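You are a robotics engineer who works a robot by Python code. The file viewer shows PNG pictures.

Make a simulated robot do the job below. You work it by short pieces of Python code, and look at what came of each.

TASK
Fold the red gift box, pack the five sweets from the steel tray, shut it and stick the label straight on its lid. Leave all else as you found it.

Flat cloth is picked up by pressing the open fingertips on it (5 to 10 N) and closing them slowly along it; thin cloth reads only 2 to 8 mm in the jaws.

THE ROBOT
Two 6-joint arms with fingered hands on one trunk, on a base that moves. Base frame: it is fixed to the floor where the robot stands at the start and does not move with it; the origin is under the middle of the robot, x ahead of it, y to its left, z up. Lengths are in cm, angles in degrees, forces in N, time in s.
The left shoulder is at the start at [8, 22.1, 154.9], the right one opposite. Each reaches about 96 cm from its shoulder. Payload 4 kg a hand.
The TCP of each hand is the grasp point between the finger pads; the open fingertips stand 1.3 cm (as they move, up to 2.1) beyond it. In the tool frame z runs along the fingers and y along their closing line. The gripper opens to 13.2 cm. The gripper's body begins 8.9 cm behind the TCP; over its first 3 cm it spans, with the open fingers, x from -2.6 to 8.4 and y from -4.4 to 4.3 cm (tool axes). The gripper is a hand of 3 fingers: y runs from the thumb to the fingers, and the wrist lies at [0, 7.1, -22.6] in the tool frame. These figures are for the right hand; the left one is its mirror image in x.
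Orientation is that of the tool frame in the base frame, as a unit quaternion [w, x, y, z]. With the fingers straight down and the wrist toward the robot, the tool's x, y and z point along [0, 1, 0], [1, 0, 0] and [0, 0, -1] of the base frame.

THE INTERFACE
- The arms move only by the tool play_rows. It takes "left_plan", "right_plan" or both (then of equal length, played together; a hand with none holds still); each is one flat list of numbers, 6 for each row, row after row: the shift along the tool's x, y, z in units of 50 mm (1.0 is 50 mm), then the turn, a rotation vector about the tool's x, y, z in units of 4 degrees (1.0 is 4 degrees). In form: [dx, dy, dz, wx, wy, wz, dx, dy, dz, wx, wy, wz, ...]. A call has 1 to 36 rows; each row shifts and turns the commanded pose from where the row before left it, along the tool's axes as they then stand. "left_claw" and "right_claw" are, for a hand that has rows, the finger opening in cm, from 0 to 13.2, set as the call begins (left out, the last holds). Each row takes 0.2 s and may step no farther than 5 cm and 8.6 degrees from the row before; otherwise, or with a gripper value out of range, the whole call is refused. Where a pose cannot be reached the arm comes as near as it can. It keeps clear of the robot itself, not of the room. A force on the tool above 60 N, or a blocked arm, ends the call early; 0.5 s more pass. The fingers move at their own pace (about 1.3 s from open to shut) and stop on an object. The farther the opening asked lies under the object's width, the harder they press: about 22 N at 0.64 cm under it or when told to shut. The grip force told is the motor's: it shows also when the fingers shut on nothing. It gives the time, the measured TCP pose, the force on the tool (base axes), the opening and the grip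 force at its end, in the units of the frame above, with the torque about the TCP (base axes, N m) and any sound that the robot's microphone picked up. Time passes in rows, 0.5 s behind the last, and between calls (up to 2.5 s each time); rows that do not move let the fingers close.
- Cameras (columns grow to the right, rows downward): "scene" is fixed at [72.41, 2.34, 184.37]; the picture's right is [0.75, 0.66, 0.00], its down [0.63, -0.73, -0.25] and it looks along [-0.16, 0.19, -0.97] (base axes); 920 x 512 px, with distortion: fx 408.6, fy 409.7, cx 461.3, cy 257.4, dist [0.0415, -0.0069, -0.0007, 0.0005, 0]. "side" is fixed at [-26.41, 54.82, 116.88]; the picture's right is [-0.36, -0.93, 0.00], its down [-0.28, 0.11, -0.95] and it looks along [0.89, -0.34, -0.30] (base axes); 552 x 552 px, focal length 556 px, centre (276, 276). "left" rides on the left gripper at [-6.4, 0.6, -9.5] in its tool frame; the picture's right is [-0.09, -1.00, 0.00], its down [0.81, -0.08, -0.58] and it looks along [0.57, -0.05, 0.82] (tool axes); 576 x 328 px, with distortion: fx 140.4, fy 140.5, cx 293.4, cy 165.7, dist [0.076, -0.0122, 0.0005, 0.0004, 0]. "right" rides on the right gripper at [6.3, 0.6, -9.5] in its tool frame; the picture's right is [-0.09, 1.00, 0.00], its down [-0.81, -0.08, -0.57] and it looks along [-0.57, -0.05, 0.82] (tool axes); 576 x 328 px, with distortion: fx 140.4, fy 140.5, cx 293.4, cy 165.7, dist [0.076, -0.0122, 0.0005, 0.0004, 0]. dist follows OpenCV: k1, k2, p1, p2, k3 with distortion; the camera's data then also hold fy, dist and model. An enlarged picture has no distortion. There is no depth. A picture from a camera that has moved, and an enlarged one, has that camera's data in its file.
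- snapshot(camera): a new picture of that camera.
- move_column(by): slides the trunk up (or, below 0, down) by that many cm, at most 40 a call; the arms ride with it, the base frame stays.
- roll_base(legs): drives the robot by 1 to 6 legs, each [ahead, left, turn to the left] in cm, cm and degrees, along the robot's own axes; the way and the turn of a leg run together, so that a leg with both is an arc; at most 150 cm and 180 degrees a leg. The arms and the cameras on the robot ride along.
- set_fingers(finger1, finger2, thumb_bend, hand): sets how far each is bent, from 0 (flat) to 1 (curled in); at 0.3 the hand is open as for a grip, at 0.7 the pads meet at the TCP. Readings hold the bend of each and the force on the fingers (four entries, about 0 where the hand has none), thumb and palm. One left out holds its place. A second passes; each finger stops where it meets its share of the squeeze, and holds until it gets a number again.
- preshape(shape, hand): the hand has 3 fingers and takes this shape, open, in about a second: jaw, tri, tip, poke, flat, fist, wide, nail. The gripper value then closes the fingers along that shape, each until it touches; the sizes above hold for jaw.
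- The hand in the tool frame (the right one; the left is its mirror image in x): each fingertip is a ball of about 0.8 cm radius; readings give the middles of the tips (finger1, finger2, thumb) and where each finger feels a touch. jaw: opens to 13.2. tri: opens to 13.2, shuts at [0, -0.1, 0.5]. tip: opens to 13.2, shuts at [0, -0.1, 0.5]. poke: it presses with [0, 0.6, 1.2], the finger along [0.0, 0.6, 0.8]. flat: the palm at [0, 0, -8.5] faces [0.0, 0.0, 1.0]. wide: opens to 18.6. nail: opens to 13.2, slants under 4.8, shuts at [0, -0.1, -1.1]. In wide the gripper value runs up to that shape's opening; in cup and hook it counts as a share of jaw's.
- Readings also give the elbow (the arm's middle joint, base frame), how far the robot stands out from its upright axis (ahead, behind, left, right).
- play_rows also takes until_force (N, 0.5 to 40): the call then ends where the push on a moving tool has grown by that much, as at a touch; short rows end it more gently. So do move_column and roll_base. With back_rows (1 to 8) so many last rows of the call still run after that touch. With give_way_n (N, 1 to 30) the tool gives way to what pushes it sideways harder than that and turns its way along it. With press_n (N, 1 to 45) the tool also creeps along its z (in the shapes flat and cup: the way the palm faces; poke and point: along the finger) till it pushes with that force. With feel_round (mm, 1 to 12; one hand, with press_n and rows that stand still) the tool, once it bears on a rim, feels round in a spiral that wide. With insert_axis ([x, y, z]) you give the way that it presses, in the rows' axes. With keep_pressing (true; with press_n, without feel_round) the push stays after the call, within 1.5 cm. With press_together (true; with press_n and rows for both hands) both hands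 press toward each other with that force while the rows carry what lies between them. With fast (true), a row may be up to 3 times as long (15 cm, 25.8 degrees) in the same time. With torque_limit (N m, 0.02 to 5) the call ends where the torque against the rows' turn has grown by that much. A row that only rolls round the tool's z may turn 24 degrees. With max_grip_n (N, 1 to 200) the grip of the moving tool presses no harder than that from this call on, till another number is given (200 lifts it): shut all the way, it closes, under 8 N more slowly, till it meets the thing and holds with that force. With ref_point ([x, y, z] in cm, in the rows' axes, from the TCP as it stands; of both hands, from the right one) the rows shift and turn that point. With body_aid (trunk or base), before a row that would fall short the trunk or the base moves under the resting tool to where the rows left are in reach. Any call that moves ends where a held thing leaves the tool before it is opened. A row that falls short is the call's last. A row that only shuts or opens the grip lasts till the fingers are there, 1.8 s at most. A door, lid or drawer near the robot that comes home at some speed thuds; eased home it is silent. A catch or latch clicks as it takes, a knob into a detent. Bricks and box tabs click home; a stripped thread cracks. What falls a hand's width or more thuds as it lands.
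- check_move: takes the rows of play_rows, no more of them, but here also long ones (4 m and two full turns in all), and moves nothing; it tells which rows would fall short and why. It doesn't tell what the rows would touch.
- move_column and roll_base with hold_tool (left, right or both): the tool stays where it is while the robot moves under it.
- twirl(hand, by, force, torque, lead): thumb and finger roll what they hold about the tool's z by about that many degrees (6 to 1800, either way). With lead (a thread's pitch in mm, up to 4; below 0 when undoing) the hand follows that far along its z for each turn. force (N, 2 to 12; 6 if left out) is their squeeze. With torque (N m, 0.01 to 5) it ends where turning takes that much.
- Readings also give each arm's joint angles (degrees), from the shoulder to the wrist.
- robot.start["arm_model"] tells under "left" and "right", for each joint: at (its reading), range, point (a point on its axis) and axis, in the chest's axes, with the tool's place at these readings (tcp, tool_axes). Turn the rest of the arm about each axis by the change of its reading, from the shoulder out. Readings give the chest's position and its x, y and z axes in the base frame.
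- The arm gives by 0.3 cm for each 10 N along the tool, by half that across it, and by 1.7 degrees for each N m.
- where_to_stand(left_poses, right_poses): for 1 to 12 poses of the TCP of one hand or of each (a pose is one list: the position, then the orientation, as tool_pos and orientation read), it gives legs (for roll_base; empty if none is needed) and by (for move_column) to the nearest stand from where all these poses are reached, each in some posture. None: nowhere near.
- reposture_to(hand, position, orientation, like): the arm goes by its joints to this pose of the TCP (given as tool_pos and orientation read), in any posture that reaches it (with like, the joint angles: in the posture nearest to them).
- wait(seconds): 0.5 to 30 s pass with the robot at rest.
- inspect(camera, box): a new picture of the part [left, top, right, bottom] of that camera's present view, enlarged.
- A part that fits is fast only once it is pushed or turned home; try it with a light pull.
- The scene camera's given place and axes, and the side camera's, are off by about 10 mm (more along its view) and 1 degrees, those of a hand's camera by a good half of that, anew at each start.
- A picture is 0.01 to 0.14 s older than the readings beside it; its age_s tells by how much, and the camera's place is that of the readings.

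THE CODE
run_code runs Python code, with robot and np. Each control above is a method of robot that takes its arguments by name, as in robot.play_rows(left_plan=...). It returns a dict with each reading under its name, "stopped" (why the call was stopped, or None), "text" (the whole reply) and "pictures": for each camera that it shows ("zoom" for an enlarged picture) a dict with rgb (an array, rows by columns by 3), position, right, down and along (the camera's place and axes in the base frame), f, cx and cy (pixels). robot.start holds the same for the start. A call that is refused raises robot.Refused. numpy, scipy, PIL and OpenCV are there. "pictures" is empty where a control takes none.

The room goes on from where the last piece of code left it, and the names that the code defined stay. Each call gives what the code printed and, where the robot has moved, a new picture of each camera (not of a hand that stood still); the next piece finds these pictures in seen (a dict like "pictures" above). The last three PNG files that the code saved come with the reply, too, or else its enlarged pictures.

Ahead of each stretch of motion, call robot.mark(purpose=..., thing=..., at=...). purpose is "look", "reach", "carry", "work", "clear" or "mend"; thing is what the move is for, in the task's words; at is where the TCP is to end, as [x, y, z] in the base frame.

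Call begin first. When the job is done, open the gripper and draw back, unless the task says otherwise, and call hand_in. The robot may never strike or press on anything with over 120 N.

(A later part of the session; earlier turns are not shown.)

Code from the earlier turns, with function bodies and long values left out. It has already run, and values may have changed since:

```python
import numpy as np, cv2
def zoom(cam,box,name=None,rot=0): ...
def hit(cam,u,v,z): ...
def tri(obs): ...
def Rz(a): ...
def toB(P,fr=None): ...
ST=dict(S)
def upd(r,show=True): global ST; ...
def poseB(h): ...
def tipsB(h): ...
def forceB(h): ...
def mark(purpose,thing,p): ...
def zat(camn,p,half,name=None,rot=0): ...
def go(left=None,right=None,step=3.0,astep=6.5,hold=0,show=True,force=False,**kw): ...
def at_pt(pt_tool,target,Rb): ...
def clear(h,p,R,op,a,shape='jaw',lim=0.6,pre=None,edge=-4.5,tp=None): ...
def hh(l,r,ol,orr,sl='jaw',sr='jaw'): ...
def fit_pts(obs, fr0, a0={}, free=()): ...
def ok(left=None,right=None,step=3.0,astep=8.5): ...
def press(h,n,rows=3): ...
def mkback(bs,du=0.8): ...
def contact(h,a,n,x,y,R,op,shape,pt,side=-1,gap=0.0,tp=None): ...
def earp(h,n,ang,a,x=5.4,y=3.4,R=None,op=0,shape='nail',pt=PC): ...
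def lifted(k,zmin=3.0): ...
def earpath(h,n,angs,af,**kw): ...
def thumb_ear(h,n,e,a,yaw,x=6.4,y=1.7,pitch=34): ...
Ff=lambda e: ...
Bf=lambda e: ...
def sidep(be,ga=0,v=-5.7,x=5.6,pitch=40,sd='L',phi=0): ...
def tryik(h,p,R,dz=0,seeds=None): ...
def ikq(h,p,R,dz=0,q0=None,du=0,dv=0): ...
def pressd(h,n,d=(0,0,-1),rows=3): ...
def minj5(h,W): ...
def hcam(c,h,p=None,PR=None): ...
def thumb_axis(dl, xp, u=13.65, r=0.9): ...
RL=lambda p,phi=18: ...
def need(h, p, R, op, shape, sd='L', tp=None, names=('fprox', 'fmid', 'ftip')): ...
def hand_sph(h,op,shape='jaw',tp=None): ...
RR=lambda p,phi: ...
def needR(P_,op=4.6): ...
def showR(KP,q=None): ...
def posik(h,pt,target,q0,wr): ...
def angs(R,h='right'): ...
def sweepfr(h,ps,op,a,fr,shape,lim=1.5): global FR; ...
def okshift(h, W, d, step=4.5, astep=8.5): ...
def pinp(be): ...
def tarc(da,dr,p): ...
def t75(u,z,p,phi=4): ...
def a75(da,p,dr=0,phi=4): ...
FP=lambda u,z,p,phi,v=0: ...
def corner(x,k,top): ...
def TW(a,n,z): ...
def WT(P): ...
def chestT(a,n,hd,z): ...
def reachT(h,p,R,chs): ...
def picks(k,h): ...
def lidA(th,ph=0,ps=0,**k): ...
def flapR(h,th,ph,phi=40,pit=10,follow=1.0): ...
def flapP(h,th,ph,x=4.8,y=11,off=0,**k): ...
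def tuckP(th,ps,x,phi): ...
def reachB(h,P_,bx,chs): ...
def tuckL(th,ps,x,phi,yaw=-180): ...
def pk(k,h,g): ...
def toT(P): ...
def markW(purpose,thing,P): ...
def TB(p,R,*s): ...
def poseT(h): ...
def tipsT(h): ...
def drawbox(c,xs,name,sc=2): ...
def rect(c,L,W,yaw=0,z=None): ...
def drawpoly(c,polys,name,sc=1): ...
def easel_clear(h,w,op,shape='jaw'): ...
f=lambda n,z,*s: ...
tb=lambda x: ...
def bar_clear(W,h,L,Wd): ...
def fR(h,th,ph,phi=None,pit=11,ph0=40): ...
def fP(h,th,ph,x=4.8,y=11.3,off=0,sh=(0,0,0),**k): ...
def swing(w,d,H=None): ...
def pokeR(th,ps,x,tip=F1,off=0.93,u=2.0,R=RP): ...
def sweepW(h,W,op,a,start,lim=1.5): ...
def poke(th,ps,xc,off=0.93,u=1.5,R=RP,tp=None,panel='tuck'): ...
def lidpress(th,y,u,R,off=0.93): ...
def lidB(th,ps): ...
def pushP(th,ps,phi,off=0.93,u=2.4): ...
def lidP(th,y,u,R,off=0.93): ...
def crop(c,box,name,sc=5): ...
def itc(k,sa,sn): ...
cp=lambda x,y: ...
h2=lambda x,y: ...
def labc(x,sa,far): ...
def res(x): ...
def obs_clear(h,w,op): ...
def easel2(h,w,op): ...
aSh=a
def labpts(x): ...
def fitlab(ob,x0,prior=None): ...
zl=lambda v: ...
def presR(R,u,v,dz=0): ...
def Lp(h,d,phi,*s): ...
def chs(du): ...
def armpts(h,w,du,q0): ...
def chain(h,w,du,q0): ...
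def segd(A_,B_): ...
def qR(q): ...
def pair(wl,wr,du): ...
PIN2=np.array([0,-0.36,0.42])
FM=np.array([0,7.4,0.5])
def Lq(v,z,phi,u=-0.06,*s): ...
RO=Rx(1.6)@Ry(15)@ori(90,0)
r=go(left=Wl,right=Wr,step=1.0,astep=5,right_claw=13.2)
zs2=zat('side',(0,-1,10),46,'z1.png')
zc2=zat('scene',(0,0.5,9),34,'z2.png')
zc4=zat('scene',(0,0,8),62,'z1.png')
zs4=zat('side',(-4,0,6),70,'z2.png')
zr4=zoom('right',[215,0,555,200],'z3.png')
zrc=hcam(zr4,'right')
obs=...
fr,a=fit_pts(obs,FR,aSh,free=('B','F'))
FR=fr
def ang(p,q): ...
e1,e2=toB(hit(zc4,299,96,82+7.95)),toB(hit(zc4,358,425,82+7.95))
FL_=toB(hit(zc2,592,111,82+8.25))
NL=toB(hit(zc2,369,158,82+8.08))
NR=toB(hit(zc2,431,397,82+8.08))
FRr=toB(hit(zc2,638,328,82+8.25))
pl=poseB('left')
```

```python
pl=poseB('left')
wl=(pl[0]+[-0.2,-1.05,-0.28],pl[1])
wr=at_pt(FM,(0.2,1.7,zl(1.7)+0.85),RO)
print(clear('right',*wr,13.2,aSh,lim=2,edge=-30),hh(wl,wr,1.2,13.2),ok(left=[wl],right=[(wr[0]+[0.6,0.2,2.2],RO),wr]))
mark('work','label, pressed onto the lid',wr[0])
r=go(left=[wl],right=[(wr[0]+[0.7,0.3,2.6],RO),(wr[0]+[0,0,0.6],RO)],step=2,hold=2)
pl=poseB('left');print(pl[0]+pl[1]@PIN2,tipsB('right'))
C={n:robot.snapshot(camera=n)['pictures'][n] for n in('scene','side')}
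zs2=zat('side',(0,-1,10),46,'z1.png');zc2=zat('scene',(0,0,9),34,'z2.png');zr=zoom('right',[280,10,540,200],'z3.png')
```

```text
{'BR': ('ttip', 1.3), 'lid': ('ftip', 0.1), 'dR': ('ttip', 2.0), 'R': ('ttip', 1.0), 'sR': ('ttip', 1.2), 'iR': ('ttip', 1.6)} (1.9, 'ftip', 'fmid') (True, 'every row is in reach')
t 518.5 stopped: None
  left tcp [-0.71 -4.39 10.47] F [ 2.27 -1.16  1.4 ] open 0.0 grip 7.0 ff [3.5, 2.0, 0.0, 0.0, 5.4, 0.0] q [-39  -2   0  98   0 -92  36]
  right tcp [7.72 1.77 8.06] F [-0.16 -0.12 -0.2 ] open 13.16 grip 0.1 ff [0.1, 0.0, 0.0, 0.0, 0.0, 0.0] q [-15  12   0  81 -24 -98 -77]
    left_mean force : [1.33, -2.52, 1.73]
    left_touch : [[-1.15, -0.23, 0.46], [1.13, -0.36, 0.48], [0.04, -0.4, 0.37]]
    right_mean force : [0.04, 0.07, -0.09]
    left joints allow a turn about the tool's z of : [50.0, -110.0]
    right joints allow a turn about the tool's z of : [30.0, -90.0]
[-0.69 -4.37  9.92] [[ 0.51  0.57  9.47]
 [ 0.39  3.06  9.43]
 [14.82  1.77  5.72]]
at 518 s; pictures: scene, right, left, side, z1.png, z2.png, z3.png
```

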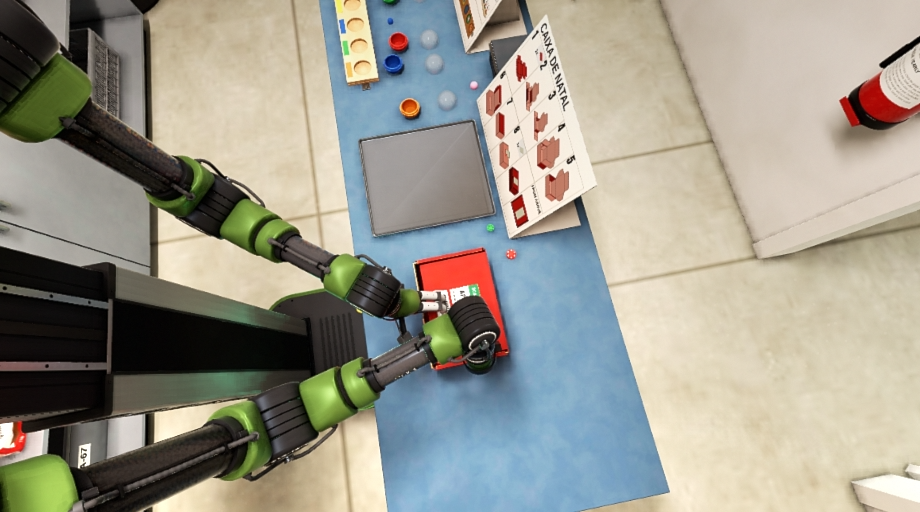

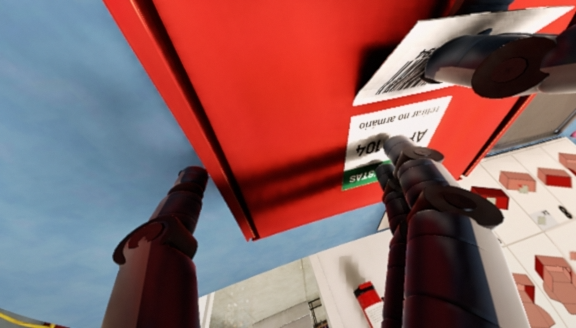

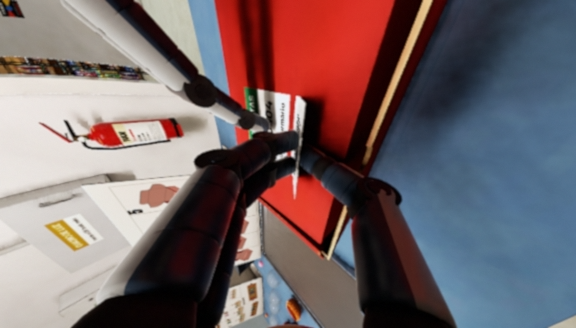

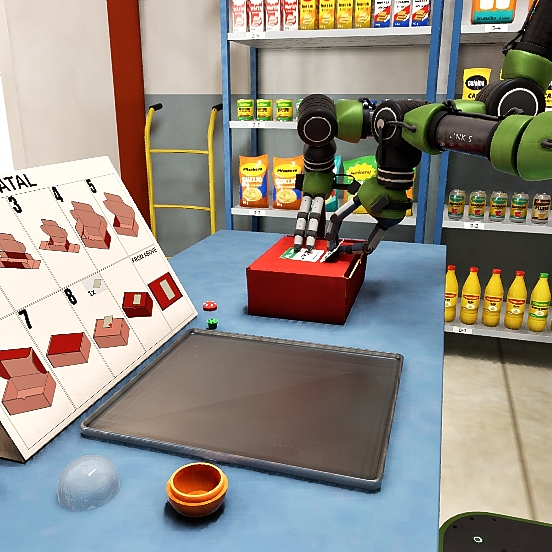

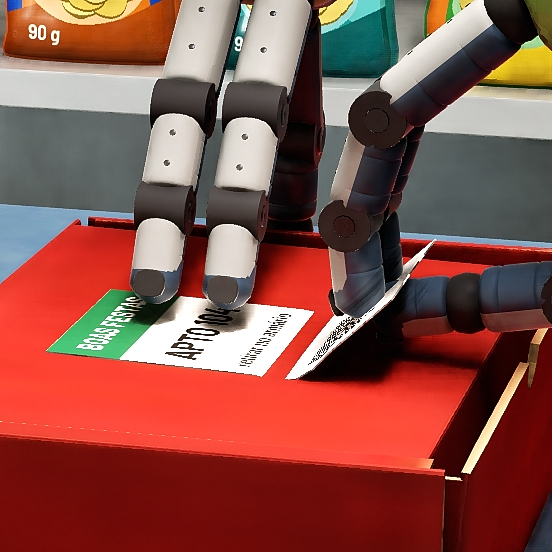

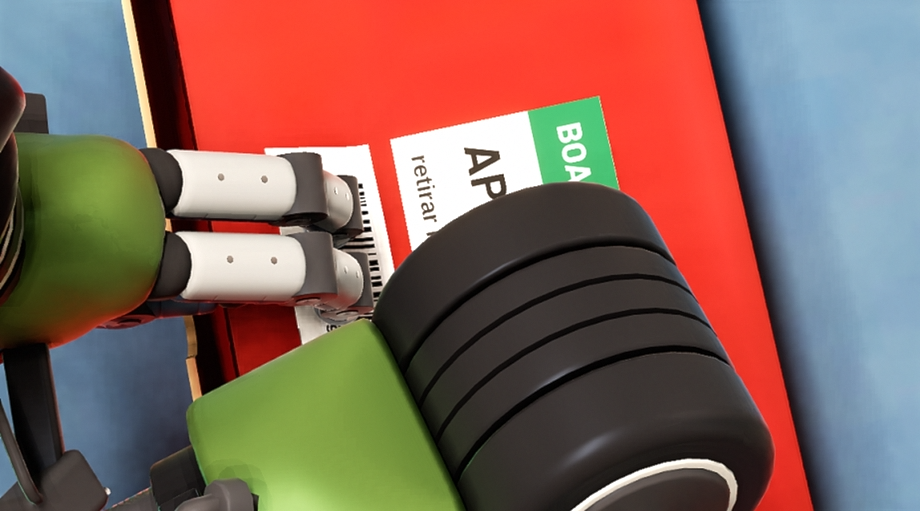

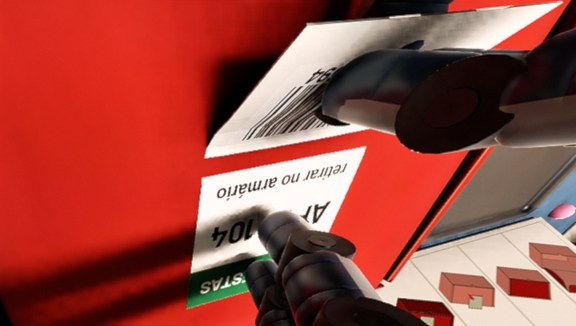

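```python
r=pressd('right',15,rows=6)
print(tipsB('right'))
pl=poseB('left')
mark('clear','label',pl[0]+[0,-4,1])
r=go(left=[(pl[0]+[0.1,0.25,0.35],pl[1])],left_claw=1.5,hold=3,max_grip_n=12)
print(tipsB('left'))
C={n:robot.snapshot(camera=n)['pictures'][n] for n in('scene','side')}
zs2=zat('side',(0,-1,10),46,'z1.png');zr=zoom('right',[280,10,540,200],'z3.png')
```

```text
t 520.4 stopped: None
  left tcp [-0.71 -4.46 10.42] F [1.36 0.53 0.4 ] open 0.0 grip 7.1 ff [3.1, 2.2, 0.0, 0.0, 5.1, 0.0] q [-39  -2   0  98   0 -92  36]
  right tcp [7.79 1.88 6.97] F [ 3.25 -2.93 14.3 ] open 13.17 grip 0.1 ff [8.3, 5.6, 0.0, 0.0, 0.0, 0.1] q [-14  12   0  79 -23 -95 -77]
    left_mean force : [1.38, -1.39, 0.82]
    left_touch : [[-1.25, -0.33, 0.48], [1.1, -0.46, 0.5], [0.0, -0.46, 0.36]]
    right_mean force : [1.84, -2.43, 8.26]
    right_still pressing with : 15
    right_touch : [[1.16, 7.52, 1.02], [-1.26, 7.54, 0.98], None]
    right joints allow a turn about the tool's z of : [50.0, -90.0]
[[ 0.36  0.6   8.73]
 [ 0.35  3.1   8.88]
 [14.82  1.92  4.42]]
t 521.9 stopped: None
  left tcp [-0.7  -4.17 10.67] F [0.26 1.96 0.  ] open 2.16 grip 0.1 ff [0.1, 0.0, 0.1, 0.0, 1.5, 0.0] q [-39  -2   0  98   0 -92  35]
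  right tcp [7.64 2.02 6.93] F [ 1.43 -3.69 17.3 ] open 13.18 grip 0.2 ff [8.9, 7.8, 0.0, 0.1, 0.0, 0.0] q [-14  12   0  79 -23 -95 -77]
    left_mean force : [1.4, 0.0, -0.06]
    left_touch : [None, None, [0.29, -1.91, 0.83]]
    right_mean force : [-0.07, -4.01, 16.16]
    right_still pressing with : 15
    right_touch : [[1.21, 7.35, 1.05], [-1.21, 7.26, 0.97], None]
    left joints allow a turn about the tool's z of : [40.0, -110.0]
[[ 0.48 -2.81 11.39]
 [-1.85 -2.68 11.31]
 [-0.68 -5.53  8.91]]
at 522 s; pictures: scene, right, left, side, z1.png, z3.png
```

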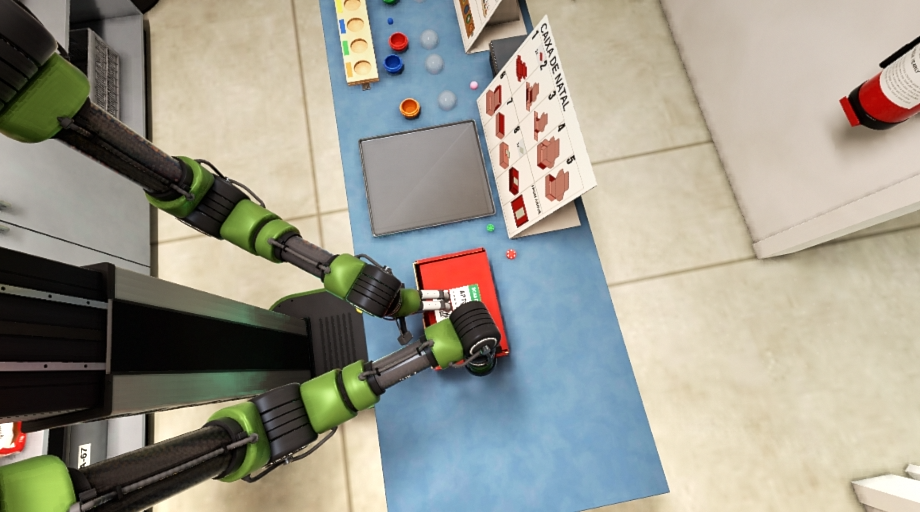

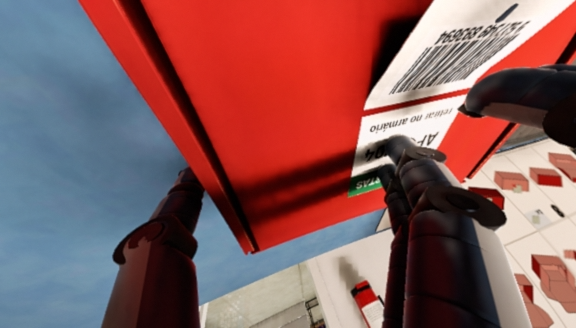

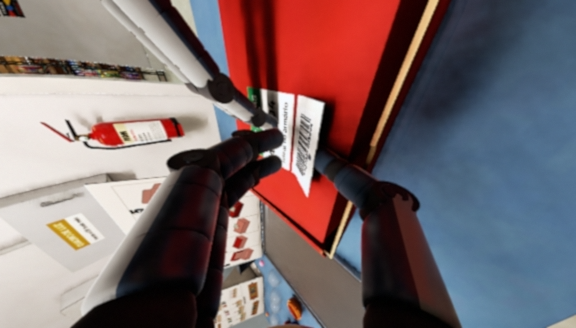

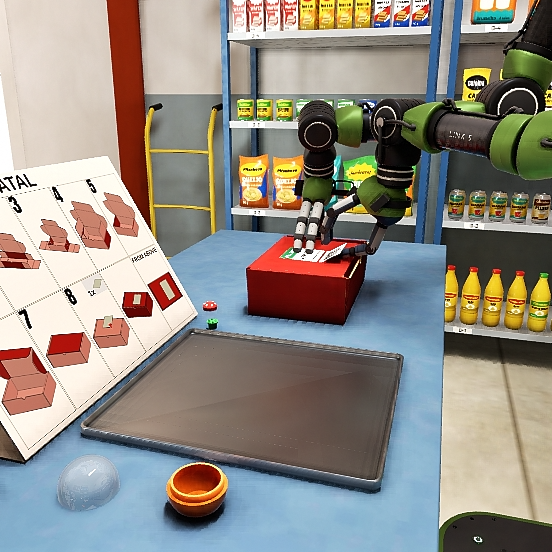

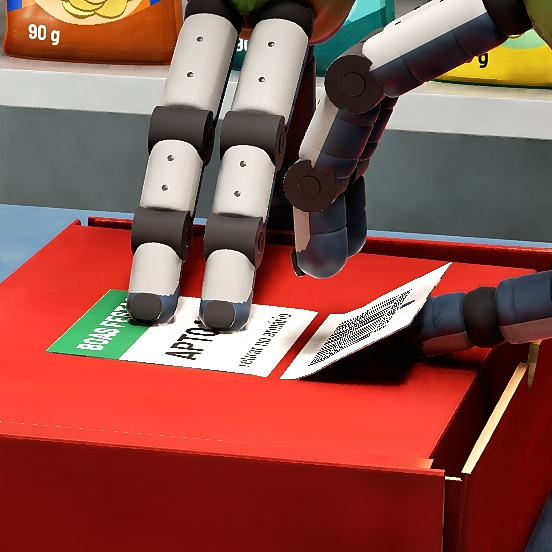

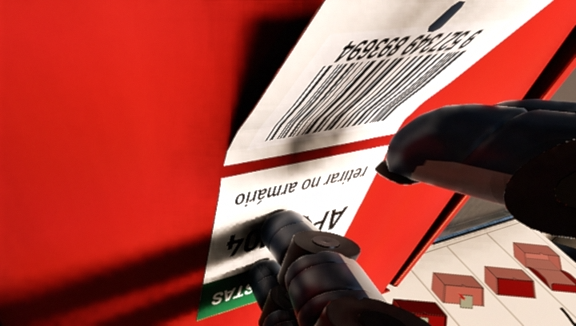

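```python
pl=poseB('left')
r=go(left=[(pl[0]+[0.05,-0.8,0.2],pl[1]),(pl[0]+[0.05,-1.8,0.5],pl[1])],step=0.35,until_force=7)
print(tipsB('left'))
C={n:robot.snapshot(camera=n)['pictures'][n] for n in('scene','side')}
zs2=zat('side',(0,-2,10),46,'z1.png');zr=zoom('right',[280,0,560,200],'z3.png')
```

```text
t 523.4 stopped: stopped in row 4 (left hand): the force on the tool changed by as much as was asked; the commanded pose now lies on the row's line, as far along as the tool got
  left tcp [-0.7  -4.51 10.94] F [ 0.43  1.08 -1.9 ] open 1.88 grip 0.1 ff [0.0, 0.0, 0.1, 0.0, 0.5, 0.0] q [-39  -2   0  99   0 -92  36]
  right tcp [7.66 2.08 7.11] F [ 0.24 -2.46 15.3 ] open 13.18 grip 0.0 ff [7.7, 7.9, 0.0, 0.0, 0.1, 0.0] q [-15  12   0  79 -23 -95 -77]
    left_touch : [None, None, [0.03, -1.11, 0.21]]
    right_still pressing with : 15
    right_touch : [[1.23, 7.18, 0.97], [-1.21, 7.28, 1.0], None]
    left joints allow a turn about the tool's z of : [50.0, -110.0]
    stopped in row 4 (left hand) : the force on the tool changed by as much as was asked; the commanded pose now lies on the row's line, as far along as the tool got
[[ 0.49 -3.15 11.66]
 [-1.84 -3.01 11.58]
 [-0.66 -5.69  9.29]]
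at 523 s; pictures: scene, side, z1.png, z3.png
```

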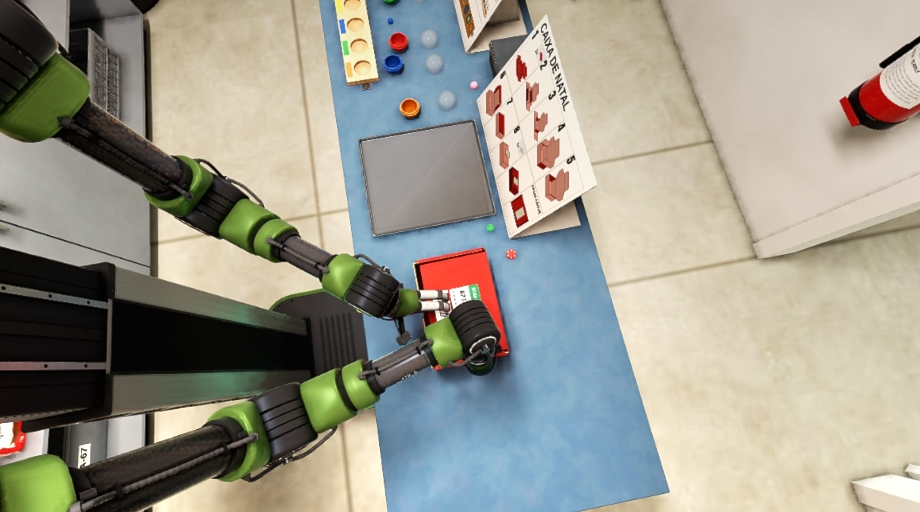

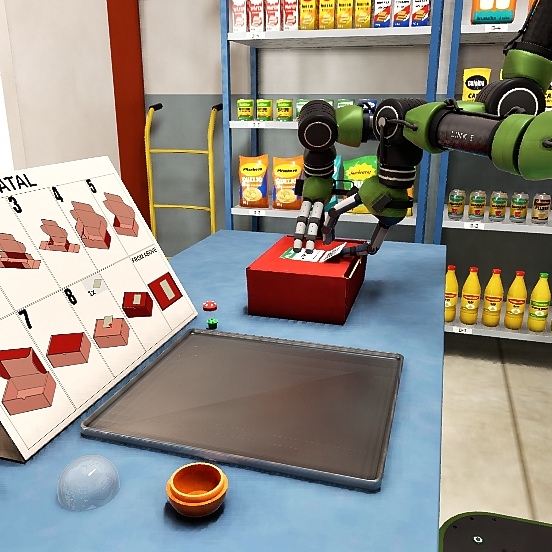

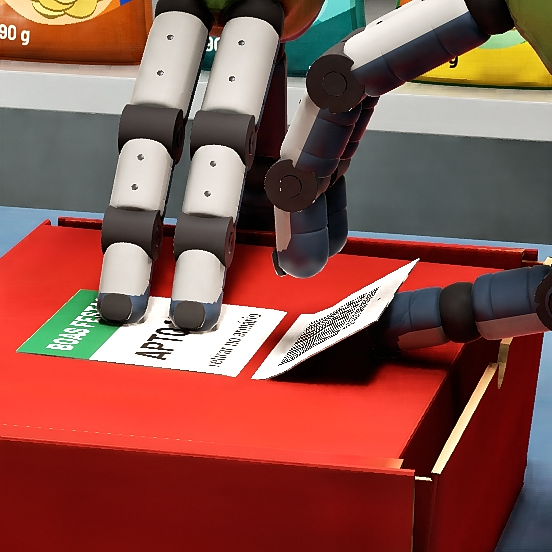

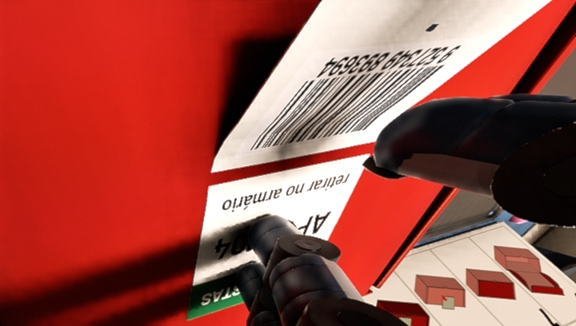

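```python
C={k:robot.snapshot(camera=k)['pictures'][k] for k in ('scene','side')}
zat('side',(0,-5,9),7,'a.png')
zat('scene',(0,-3,9),12,'b.png')
r=robot.snapshot(camera='left')
from PIL import Image
Image.fromarray(r['pictures']['left']['rgb']).resize((1152,656)).save('c.png')
print(r['text'])
```

```text
taken
at 523 s; pictures: a.png, b.png, c.png
```

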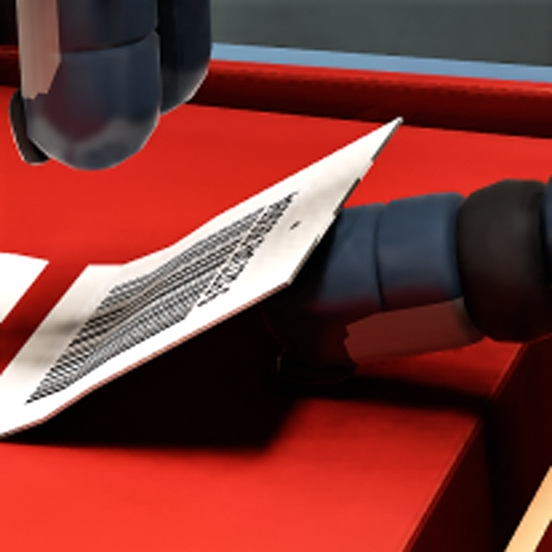

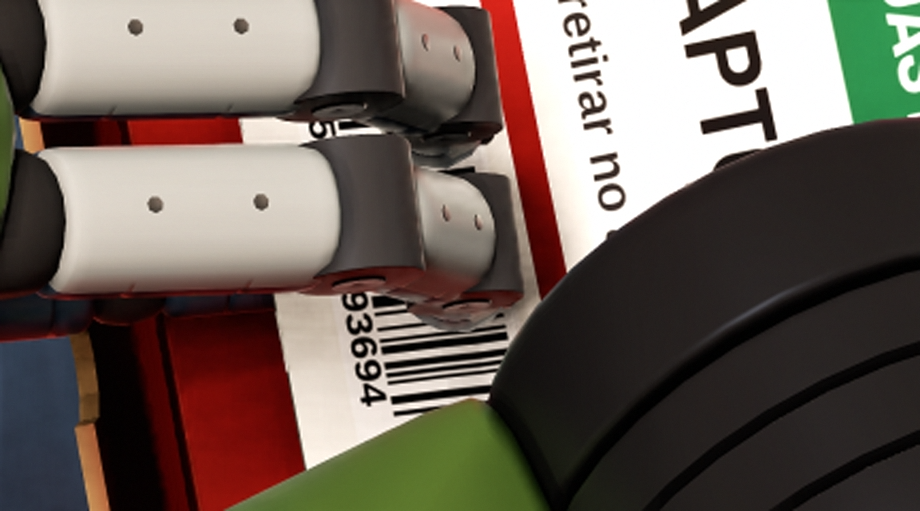

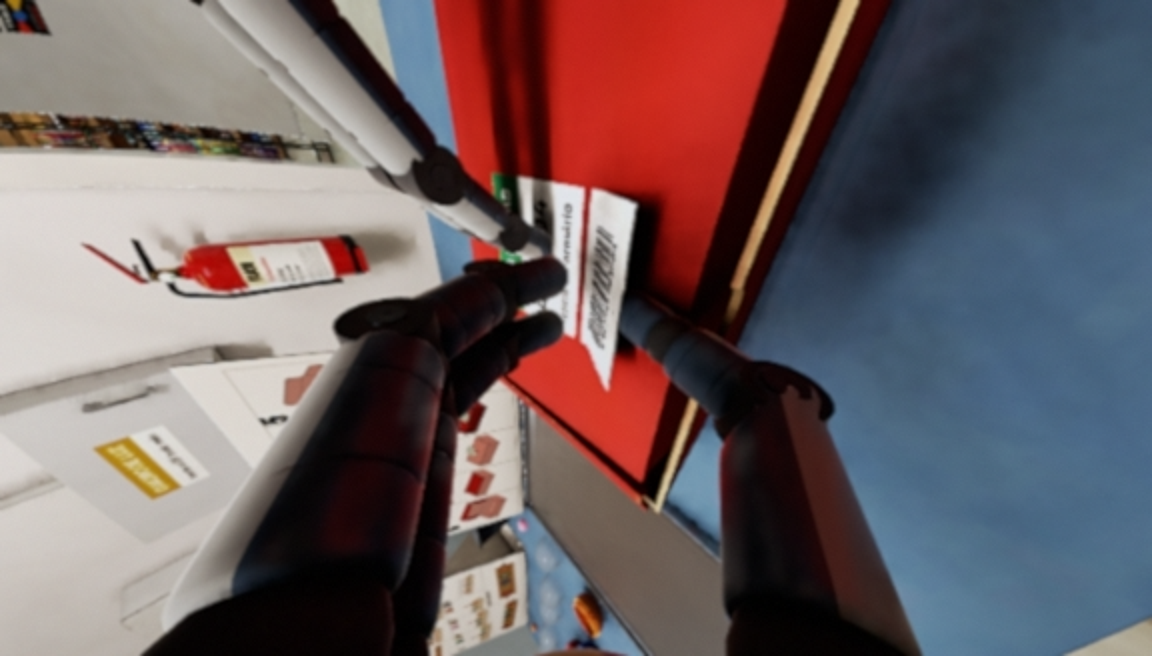

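```python
for k,v in ST.items():
    if k!='text': print(k,':',v)
print(tipsB('left'),forceB('left'),poseB('left'))
print(tipsB('right'),forceB('right'))
c1=zat('side',(-0.5,-5,9),40,'a.png')
r=robot.snapshot(camera='right')
Image.fromarray(r['pictures']['right']['rgb']).resize((1152,656)).save('c.png')
c2=zat('left',(-0.6,-5.5,9.3),35,'b.png')
```

```text
82]), 'f': 140.4, 'cx': 293.4, 'cy': 165.7, 'fy': 140.5, 'dist': array([ 0.08, -0.01,  0.  ,  0.  ,  0.  ]), 'model': 'radial', 'age_s': 0.046, 'rgb': array([[[  6,   6,   3],
        [  6,   6,   3],
        [  6,   7,   3],
        ...,
        [131, 170, 195],
        [131, 171, 196],
        [130, 171, 196]],

       [[  7,   7,   3],
        [  7,   7,   4],
        [  7,   7,   3],
        ...,
        [131, 171, 196],
        [130, 170, 195],
        [130, 170, 196]],

       [[  6,   7,   3],
        [  8,   8,   5],
        [  8,   8,   4],
        ...,
        [130, 170, 195],
        [130, 170, 195],
        [130, 170, 196]],

       ...,

       [[248, 215, 184],
        [248, 216, 184],
        [249, 217, 184],
        ...,
        [ 61,  63,  59],
        [ 61,  63,  59],
        [ 61,  63,  58]],

       [[245, 212, 180],
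        [246, 213, 180],
        [246, 213, 180],
        ...,
        [ 60,  62,  57],
        [ 60,  62,  57],
        [ 62,  63,  58]],

       [[247, 212, 180],
        [248, 213, 180],
        [248, 213, 180],
        ...,
        [ 61,  64,  57],
        [ 61,  63,  57],
        [ 60,  62,  56]]], shape=(328, 576, 3), dtype=uint8)}, 'left': {'position': array([ 61.5,  15.9, 101.2]), 'right': array([-1.  , -0.09,  0.  ]), 'down': array([-0.08,  0.81,  0.58]), 'along': array([-0.05,  0.57, -0.82]), 'f': 140.4, 'cx': 293.4, 'cy': 165.7, 'fy': 140.5, 'dist': array([ 0.08, -0.01,  0.  ,  0.  ,  0.  ]), 'model': 'radial', 'age_s': 0.032, 'rgb': array([[[232,  83,  68],
        [232,  84,  70],
        [232,  84,  70],
        ...,
        [128, 171, 199],
        [129, 172, 199],
        [128, 171, 198]],

       [[233,  84,  69],
        [234,  86,  71],
        [233,  85,  70],
        ...,
        [128, 171, 197],
        [128, 171, 197],
        [127, 170, 197]],

       [[234,  86,  71],
        [234,  86,  71],
        [233,  86,  70],
        ...,
        [128, 171, 197],
        [127, 170, 197],
        [127, 171, 197]],

       ...,

       [[181, 177, 169],
        [181, 177, 169],
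        [183, 178, 170],
        ...,
        [115,  73,  42],
        [156, 101,  55],
        [186, 120,  60]],

       [[182, 178, 170],
        [182, 177, 169],
        [182, 176, 170],
        ...,
        [ 85,  53,  32],
        [117,  75,  45],
        [147,  95,  54]],

       [[183, 177, 171],
        [183, 177, 171],
        [184, 177, 171],
        ...,
        [ 75,  49,  32],
        [ 86,  55,  37],
        [105,  67,  42]]], shape=(328, 576, 3), dtype=uint8)}, 'side': {'position': array([-26.41,  54.82, 116.88]), 'right': array([-0.36, -0.93,  0.  ]), 'down': array([-0.28,  0.11, -0.95]), 'along': array([ 0.89, -0.34, -0.3 ]), 'f': 555.6, 'cx': 276.0, 'cy': 276.0, 'age_s': 0.05, 'rgb': array([[[241, 228, 218],
        [238, 226, 216],
        [239, 227, 217],
        ...,
        [255, 255, 249],
        [255, 254, 247],
        [255, 255, 248]],

       [[240, 228, 217],
        [241, 229, 218],
        [241, 228, 218],
        ...,
        [255, 254, 248],
        [255, 254, 247],
        [255, 255, 248]],

       [[240, 228, 217],
        [240, 228, 217],
        [239, 228, 216],
        ...,
        [254, 253, 247],
        [255, 253, 247],
        [255, 254, 247]],

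       ...,

       [[133, 177, 204],
        [133, 177, 205],
        [133, 177, 205],
        ...,
        [217, 204, 178],
        [216, 203, 177],
        [214, 202, 175]],

       [[135, 178, 205],
        [133, 177, 205],
        [133, 177, 206],
        ...,
        [217, 203, 177],
        [218, 204, 177],
        [216, 204, 176]],

       [[135, 179, 205],
        [135, 178, 206],
        [133, 176, 205],
        ...,
        [217, 202, 177],
        [217, 202, 176],
        [216, 202, 175]]], shape=(552, 552, 3), dtype=uint8)}}
arm_model : {'left': {'at': [0.34, 46.38, 0.0, 19.82, -0.23, -106.08, -0.33], 'range': [[-107.0, 107.0], [-66.0, 124.0], [0.0, 0.0], [2.0, 147.0], [-164.0, 164.0], [-115.0, 115.0], [-172.0, 172.0]], 'point': [[7.37, 22.11, 10.4], [7.41, 22.11, 0.04], [15.58, 22.16, -7.69], [37.26, 22.28, -22.97], [45.77, 22.33, -30.83], [67.09, 22.46, -40.13], [62.62, 22.46, -45.52]], 'axis': [[-0.0038, 0.0002, 1.0], [0.006, -1.0, 0.0002], [0.0, 0.0, 0.0], [0.006, -1.0, 0.0002], [-0.9165, -0.0054, 0.4001], [0.0044, -1.0, -0.0034], [0.6382, 0.0002, 0.7699]], 'slides': [False, False, False, False, False, False, False], 'tcp': [60.15, 22.45, -62.74], 'tool_axes': [[0.0, 1.0, -0.0002], [1.0, 0.0, 0.0059], [0.0059, -0.0002, -1.0]]}, 'right': {'at': [6.23, 46.03, 0.0, 30.42, -4.43, -116.07, -6.74], 'range': [[-107.0, 107.0], [-66.0, 124.0], [0.0, 0.0], [2.0, 147.0], [-164.0, 164.0], [-115.0, 115.0], [-172.0, 172.0]], 'point': [[7.37, -22.05, 10.41], [7.41, -22.05, 0.05], [15.49, -22.93, -7.73], [36.95, -25.27, -23.15], [46.66, -26.33, -29.36], [69.16, -28.79, -34.73], [64.69, -28.79, -40.12]], 'axis': [[0.0038, -0.0002, -1.0], [-0.1085, -0.9941, -0.0002], [0.0, 0.0, 0.0], [-0.1085, -0.9941, -0.0002], [0.9673, -0.1055, -0.2307], [-0.0905, -0.9931, 0.075], [-0.638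, 0.0, -0.77]], 'slides': [False, False, False, False, False, False, False], 'tcp': [62.23, -28.79, -57.33], 'tool_axes': [[0.0001, 1.0, -0.0001], [1.0, -0.0001, 0.0062], [0.0062, -0.0001, -1.0]]}}
right hand out of reach, approached as far as the arm can : row 1 (row 1: joint 5 at its end (1 is at the shoulder); short by 2.7 cm and 1.0 degrees)
left joints allow a turn about the tool's z of : [50.0, -110.0]
right joints allow a turn about the tool's z of : [50.0, -90.0]
left_mean force : [1.4, 0.0, -0.06]
left_still pressing with : 10
left_touch : [None, None, [0.03, -1.11, 0.21]]
right_mean force : [-0.07, -4.01, 16.16]
right_touch : [[1.23, 7.18, 0.97], [-1.21, 7.28, 1.0], None]
stopped in row 10 (right hand) : the force on the tool changed by as much as was asked; the commanded pose now lies on the row's line, as far along as the tool got
stopped in row 11 (right hand) : the force on the tool changed by as much as was asked; the commanded pose now lies on the row's line, as far along as the tool got
stopped in row 12 (right hand) : the force on the tool changed by as much as was asked; the commanded pose now lies on the row's line, as far along as the tool got
stopped in row 7 (left hand) : the force on the tool changed by as much as was asked; the commanded pose now lies on the row's line, as far along as the tool got
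stopped in row 4 (right hand) : the force on the tool changed by as much as was asked; the commanded pose now lies on the row's line, as far along as the tool got
right_still pressing with : 15
heard : click, click
stopped in row 3 (right hand) : the held thing left the tool; the commanded pose is now the measured one
stopped in row 5 (right hand) : the force on the tool changed by as much as was asked; the commanded pose now lies on the row's line, as far along as the tool got
stopped in row 6 (right hand) : the force on the tool changed by as much as was asked; the commanded pose now lies on the row's line, as far along as the tool got
stopped in row 2 (right hand) : the force on the tool changed by as much as was asked; the commanded pose now lies on the row's line, as far along as the tool got
stopped in row 3 (left hand) : the force on the tool changed by as much as was asked; the commanded pose now lies on the row's line, as far along as the tool got
stopped in row 2 (left hand) : the force on the tool changed by as much as was asked; the commanded pose now lies on the row's line, as far along as the tool got
stopped in row 4 (left hand) : the force on the tool changed by as much as was asked; the commanded pose now lies on the row's line, as far along as the tool got
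[[ 0.49 -3.15 11.66]
 [-1.84 -3.01 11.58]
 [-0.66 -5.69  9.29]] [ 0.43  1.08 -1.9 ] (array([-0.7 , -4.51, 10.94]), array([[-1.  ,  0.02,  0.07],
       [ 0.07,  0.73,  0.68],
       [-0.03,  0.69, -0.73]]))
[[ 0.38  0.8   8.67]
 [ 0.37  3.24  8.73]
 [14.7   2.14  4.58]] [ 0.24 -2.46 15.3 ]
at 523 s; pictures: a.png, c.png, b.png
```

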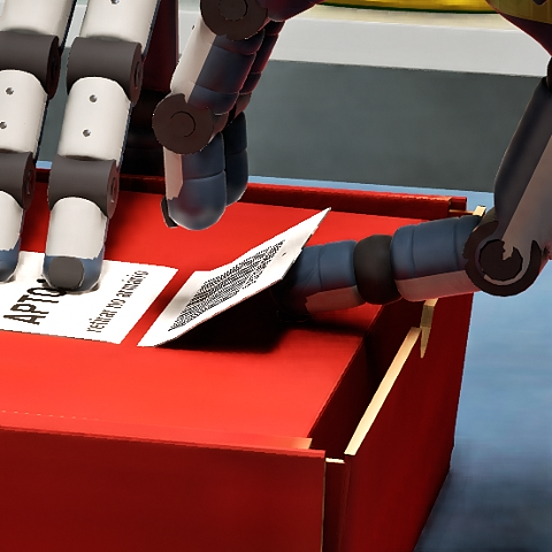

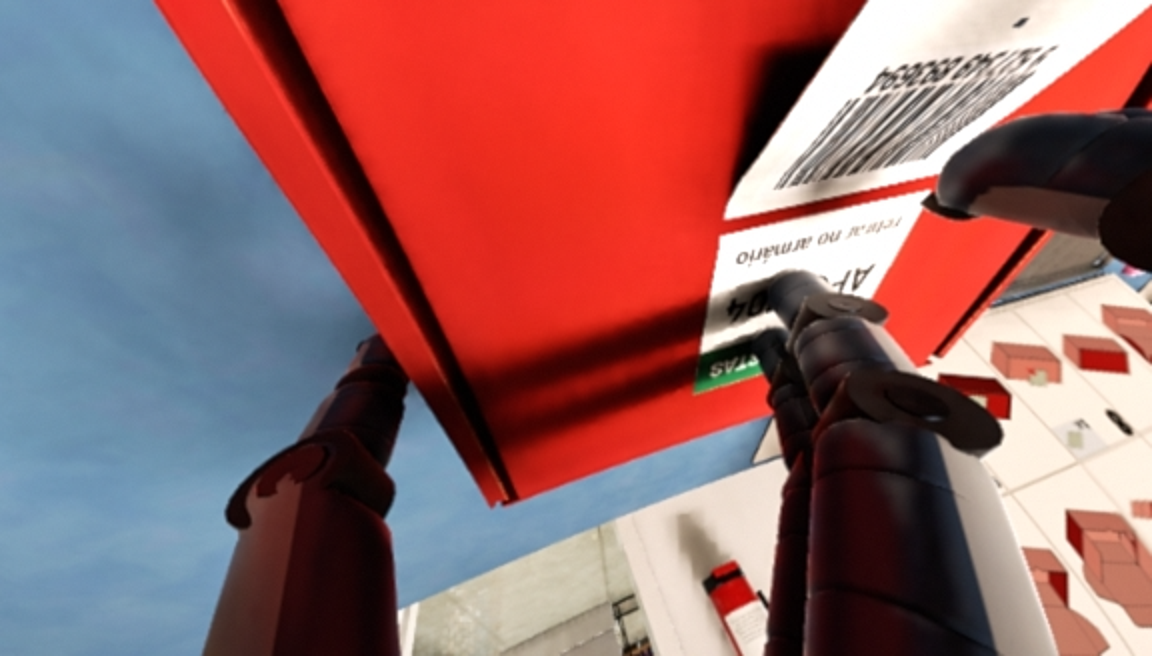

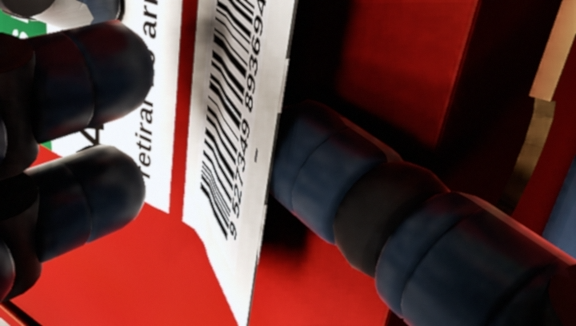

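```python
r=robot.wait(seconds=0.5);upd(r)
print({k:v for k,v in r.items() if 'touch' in k or 'mean' in k or 'bend' in k or 'torque' in k})
C={k:robot.snapshot(camera=k)['pictures'][k] for k in ('scene','side')}
c1=zat('side',(-0.6,-5.5,9.8),5,'a.png')
c2=zat('left',(-0.6,-5.3,10),14,'b.png')
c3=zat('right',(-0.6,-5.3,10),22,'c.png')
```

```text
t 523.9 stopped: None
  left tcp [-0.69 -4.49 10.97] F [-1.2   0.09  0.1 ] open 1.89 grip 0.1 ff [0.0, 0.1, 0.0, 0.0, 0.3, 0.0] q [-39  -2   0  99   0 -92  36]
  right tcp [7.64 2.1  7.11] F [ 1.26 -2.31 16.4 ] open 13.18 grip 0.1 ff [8.8, 7.1, 0.0, 0.0, 0.1, 0.0] q [-14  12   0  79 -23 -95 -77]
    left_mean force : [-0.16, 0.72, -1.1]
    left_touch : [None, None, [0.03, -1.09, 0.23]]
    right_mean force : [-0.33, -3.25, 15.51]
    right_still pressing with : 15
    right_touch : [[1.2, 7.21, 1.12], [-1.18, 7.17, 1.11], None]
{'left_mean force': [-0.16, 0.72, -1.1], 'left_wrist_torque': [0.01, 0.01, 0.0], 'left_bend': [0.66, 0.66, 0.63], 'left_touch': [None, None, [0.03, -1.09, 0.23]], 'right_mean force': [-0.33, -3.25, 15.51], 'right_wrist_torque': [0.69, 0.92, 0.19], 'right_bend': [0.3, 0.3, 0.3], 'right_touch': [[1.2, 7.21, 1.12], [-1.18, 7.17, 1.11], None]}
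at 524 s; pictures: scene, side, a.png, b.png, c.png
```

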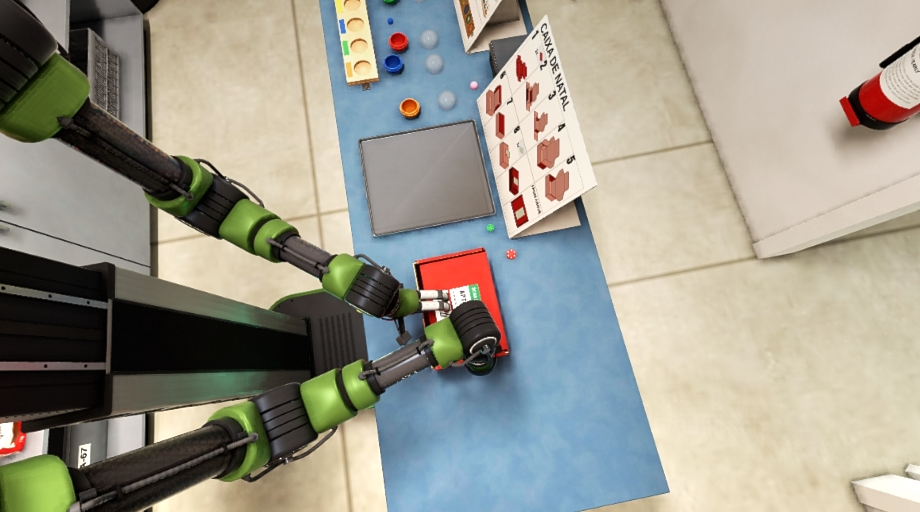

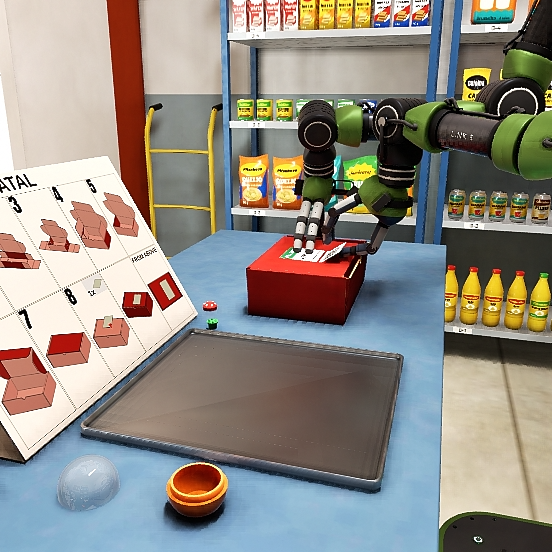

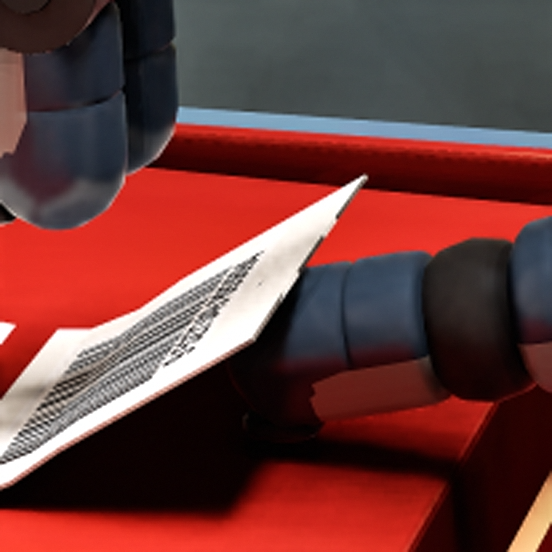

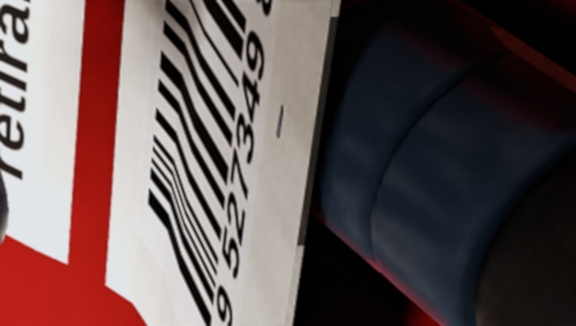

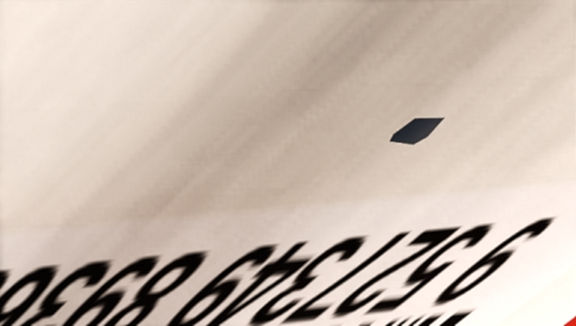

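```python
for k in list(ST):
    if k in ('pictures','arm_model') or k.startswith('stopped in') or 'out of reach' in k: ST.pop(k)
p0,R0=poseB('left')
mark('clear','label',p0+np.array([0,-2.0,0.1]))
log=[]
for i in range(6):
    d=R0.T@np.array([0,-0.2,0.0])
    r=robot.play_rows(left_plan=[float(x) for x in np.r_[d/5/2,0,0,0]]*2+[0.]*12);upd(r,show=False)
    F=Rz(-FR[1])@np.array(r.get('left_mean force',r['left_force']))
    print(i,r['time_s'],r['stopped'],'tcp',poseB('left')[0],'thumb',tipsB('left')[2],'F',F,'ff',r['left_finger forces'],'touch',r.get('left_touch'),'FR',forceB('right'),r.get('heard'))
    log.append(np.linalg.norm(F))
    if r['stopped'] or log[-1]>9 or (i>1 and log[-1]<0.5*max(log) and max(log)>3): break
C={k:robot.snapshot(camera=k)['pictures'][k] for k in ('scene','side')}
c1=zat('side',(-0.5,-3,9),30,'a.png')
c2=zat('left',(-0.6,-5.3,10),45,'b.png')
```

```text
0 525.1 None tcp [-0.57 -4.51 10.77] thumb [-0.61 -5.43  9.28] F [-0.12 -0.04  0.14] ff [0.0, 0.0, 0.1, 0.0, 0.0, 0.0] touch None FR [ 0.52 -2.5  14.7 ] None
1 526.1 None tcp [-0.44 -4.85 10.82] thumb [-0.47 -5.77  9.33] F [ 0.4   0.19 -0.27] ff [0.0, 0.0, 0.0, 0.1, 0.1, 0.0] touch None FR [ 0.13 -2.8  14.6 ] None
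2 527.0 None tcp [-0.57 -5.03 10.71] thumb [-0.6  -5.95  9.22] F [ 0.26  0.16 -0.04] ff [0.1, 0.0, 0.0, 0.0, 0.0, 0.0] touch None FR [ 0.69 -2.87 15.4 ] None
3 527.9 None tcp [-0.6  -5.19 10.8 ] thumb [-0.64 -6.11  9.31] F [ 0.08 -0.04  0.24] ff [0.0, 0.1, 0.1, 0.0, 0.0, 0.0] touch None FR [ 0.01 -2.64 15.6 ] None
4 528.9 None tcp [-0.49 -5.49 10.93] thumb [-0.52 -6.41  9.44] F [-0.09 -0.28  0.25] ff [0.0, 0.1, 0.0, 0.0, 0.0, 0.1] touch None FR [-0.8  -1.75 13.7 ] None
5 529.8 None tcp [-0.52 -5.67 10.84] thumb [-0.56 -6.59  9.35] F [-0.07 -0.06  0.01] ff [0.1, 0.1, 0.1, 0.1, 0.2, 0.1] touch None FR [ 1.04 -2.35 15.1 ] None
at 530 s; pictures: scene, left, side, a.png, b.png
```

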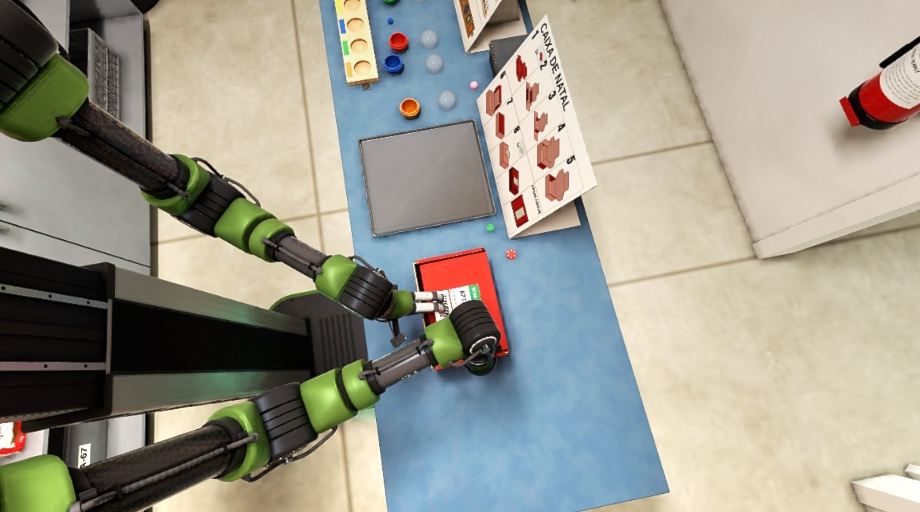

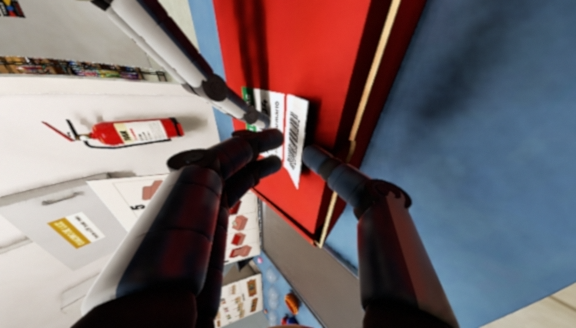

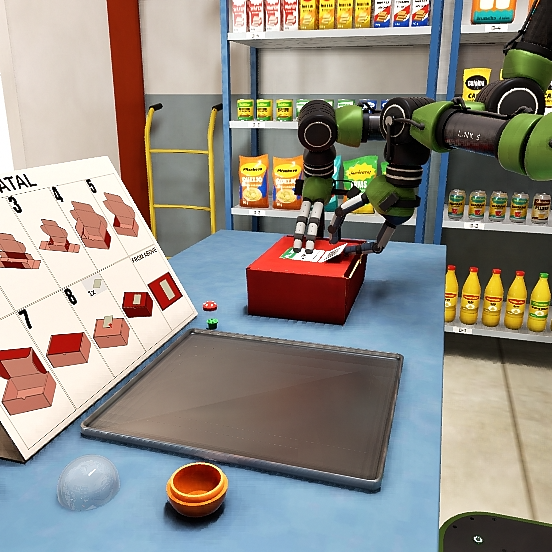

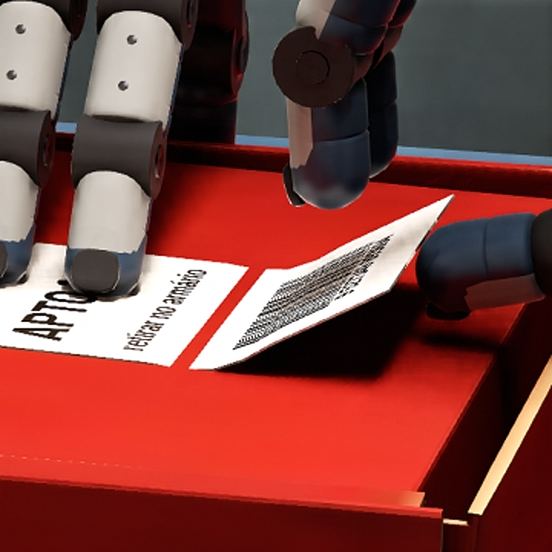

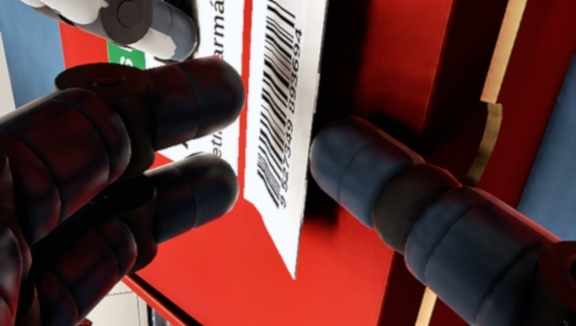

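```python
p0,R0=poseB('left')
mark('clear','label',(-0.6,-8.6,11.7))
r=go(left=[((-0.55,-6.6,10.95),R0,0.5),((-0.6,-8.6,11.7),R0,0.5)],until_force=4)
print(tipsB('left'))
C={k:robot.snapshot(camera=k)['pictures'][k] for k in ('scene','side')}
c1=zat('side',(-0.5,-4,9),30,'a.png')
c2=zat('scene',(-0.5,-2,8),30,'b.png')
```

```text
t 531.7 stopped: None
  left tcp [-0.75 -8.44 11.67] F [ 0.46 -0.28  0.9 ] open 1.6 grip 0.1 ff [0.0, 0.0, 0.1, 0.1, 0.0, 0.1] q [-44  -7   0 105   0 -94  40]
  right tcp [7.66 2.12 7.11] F [ 0.68 -2.37 15.1 ] open 13.17 grip 0.1 ff [7.6, 7.2, 0.0, 0.0, 0.1, 0.0] q [-14  12   0  79 -23 -95 -77]
    right_still pressing with : 15
    right_touch : [[1.18, 7.23, 1.13], [-1.18, 7.2, 1.08], None]
    left joints allow a turn about the tool's z of : [220.0, -110.0]
[[ 0.44 -7.08 12.39]
 [-1.9  -6.94 12.31]
 [-0.78 -9.36 10.18]]
at 532 s; pictures: scene, left, side, a.png, b.png
```

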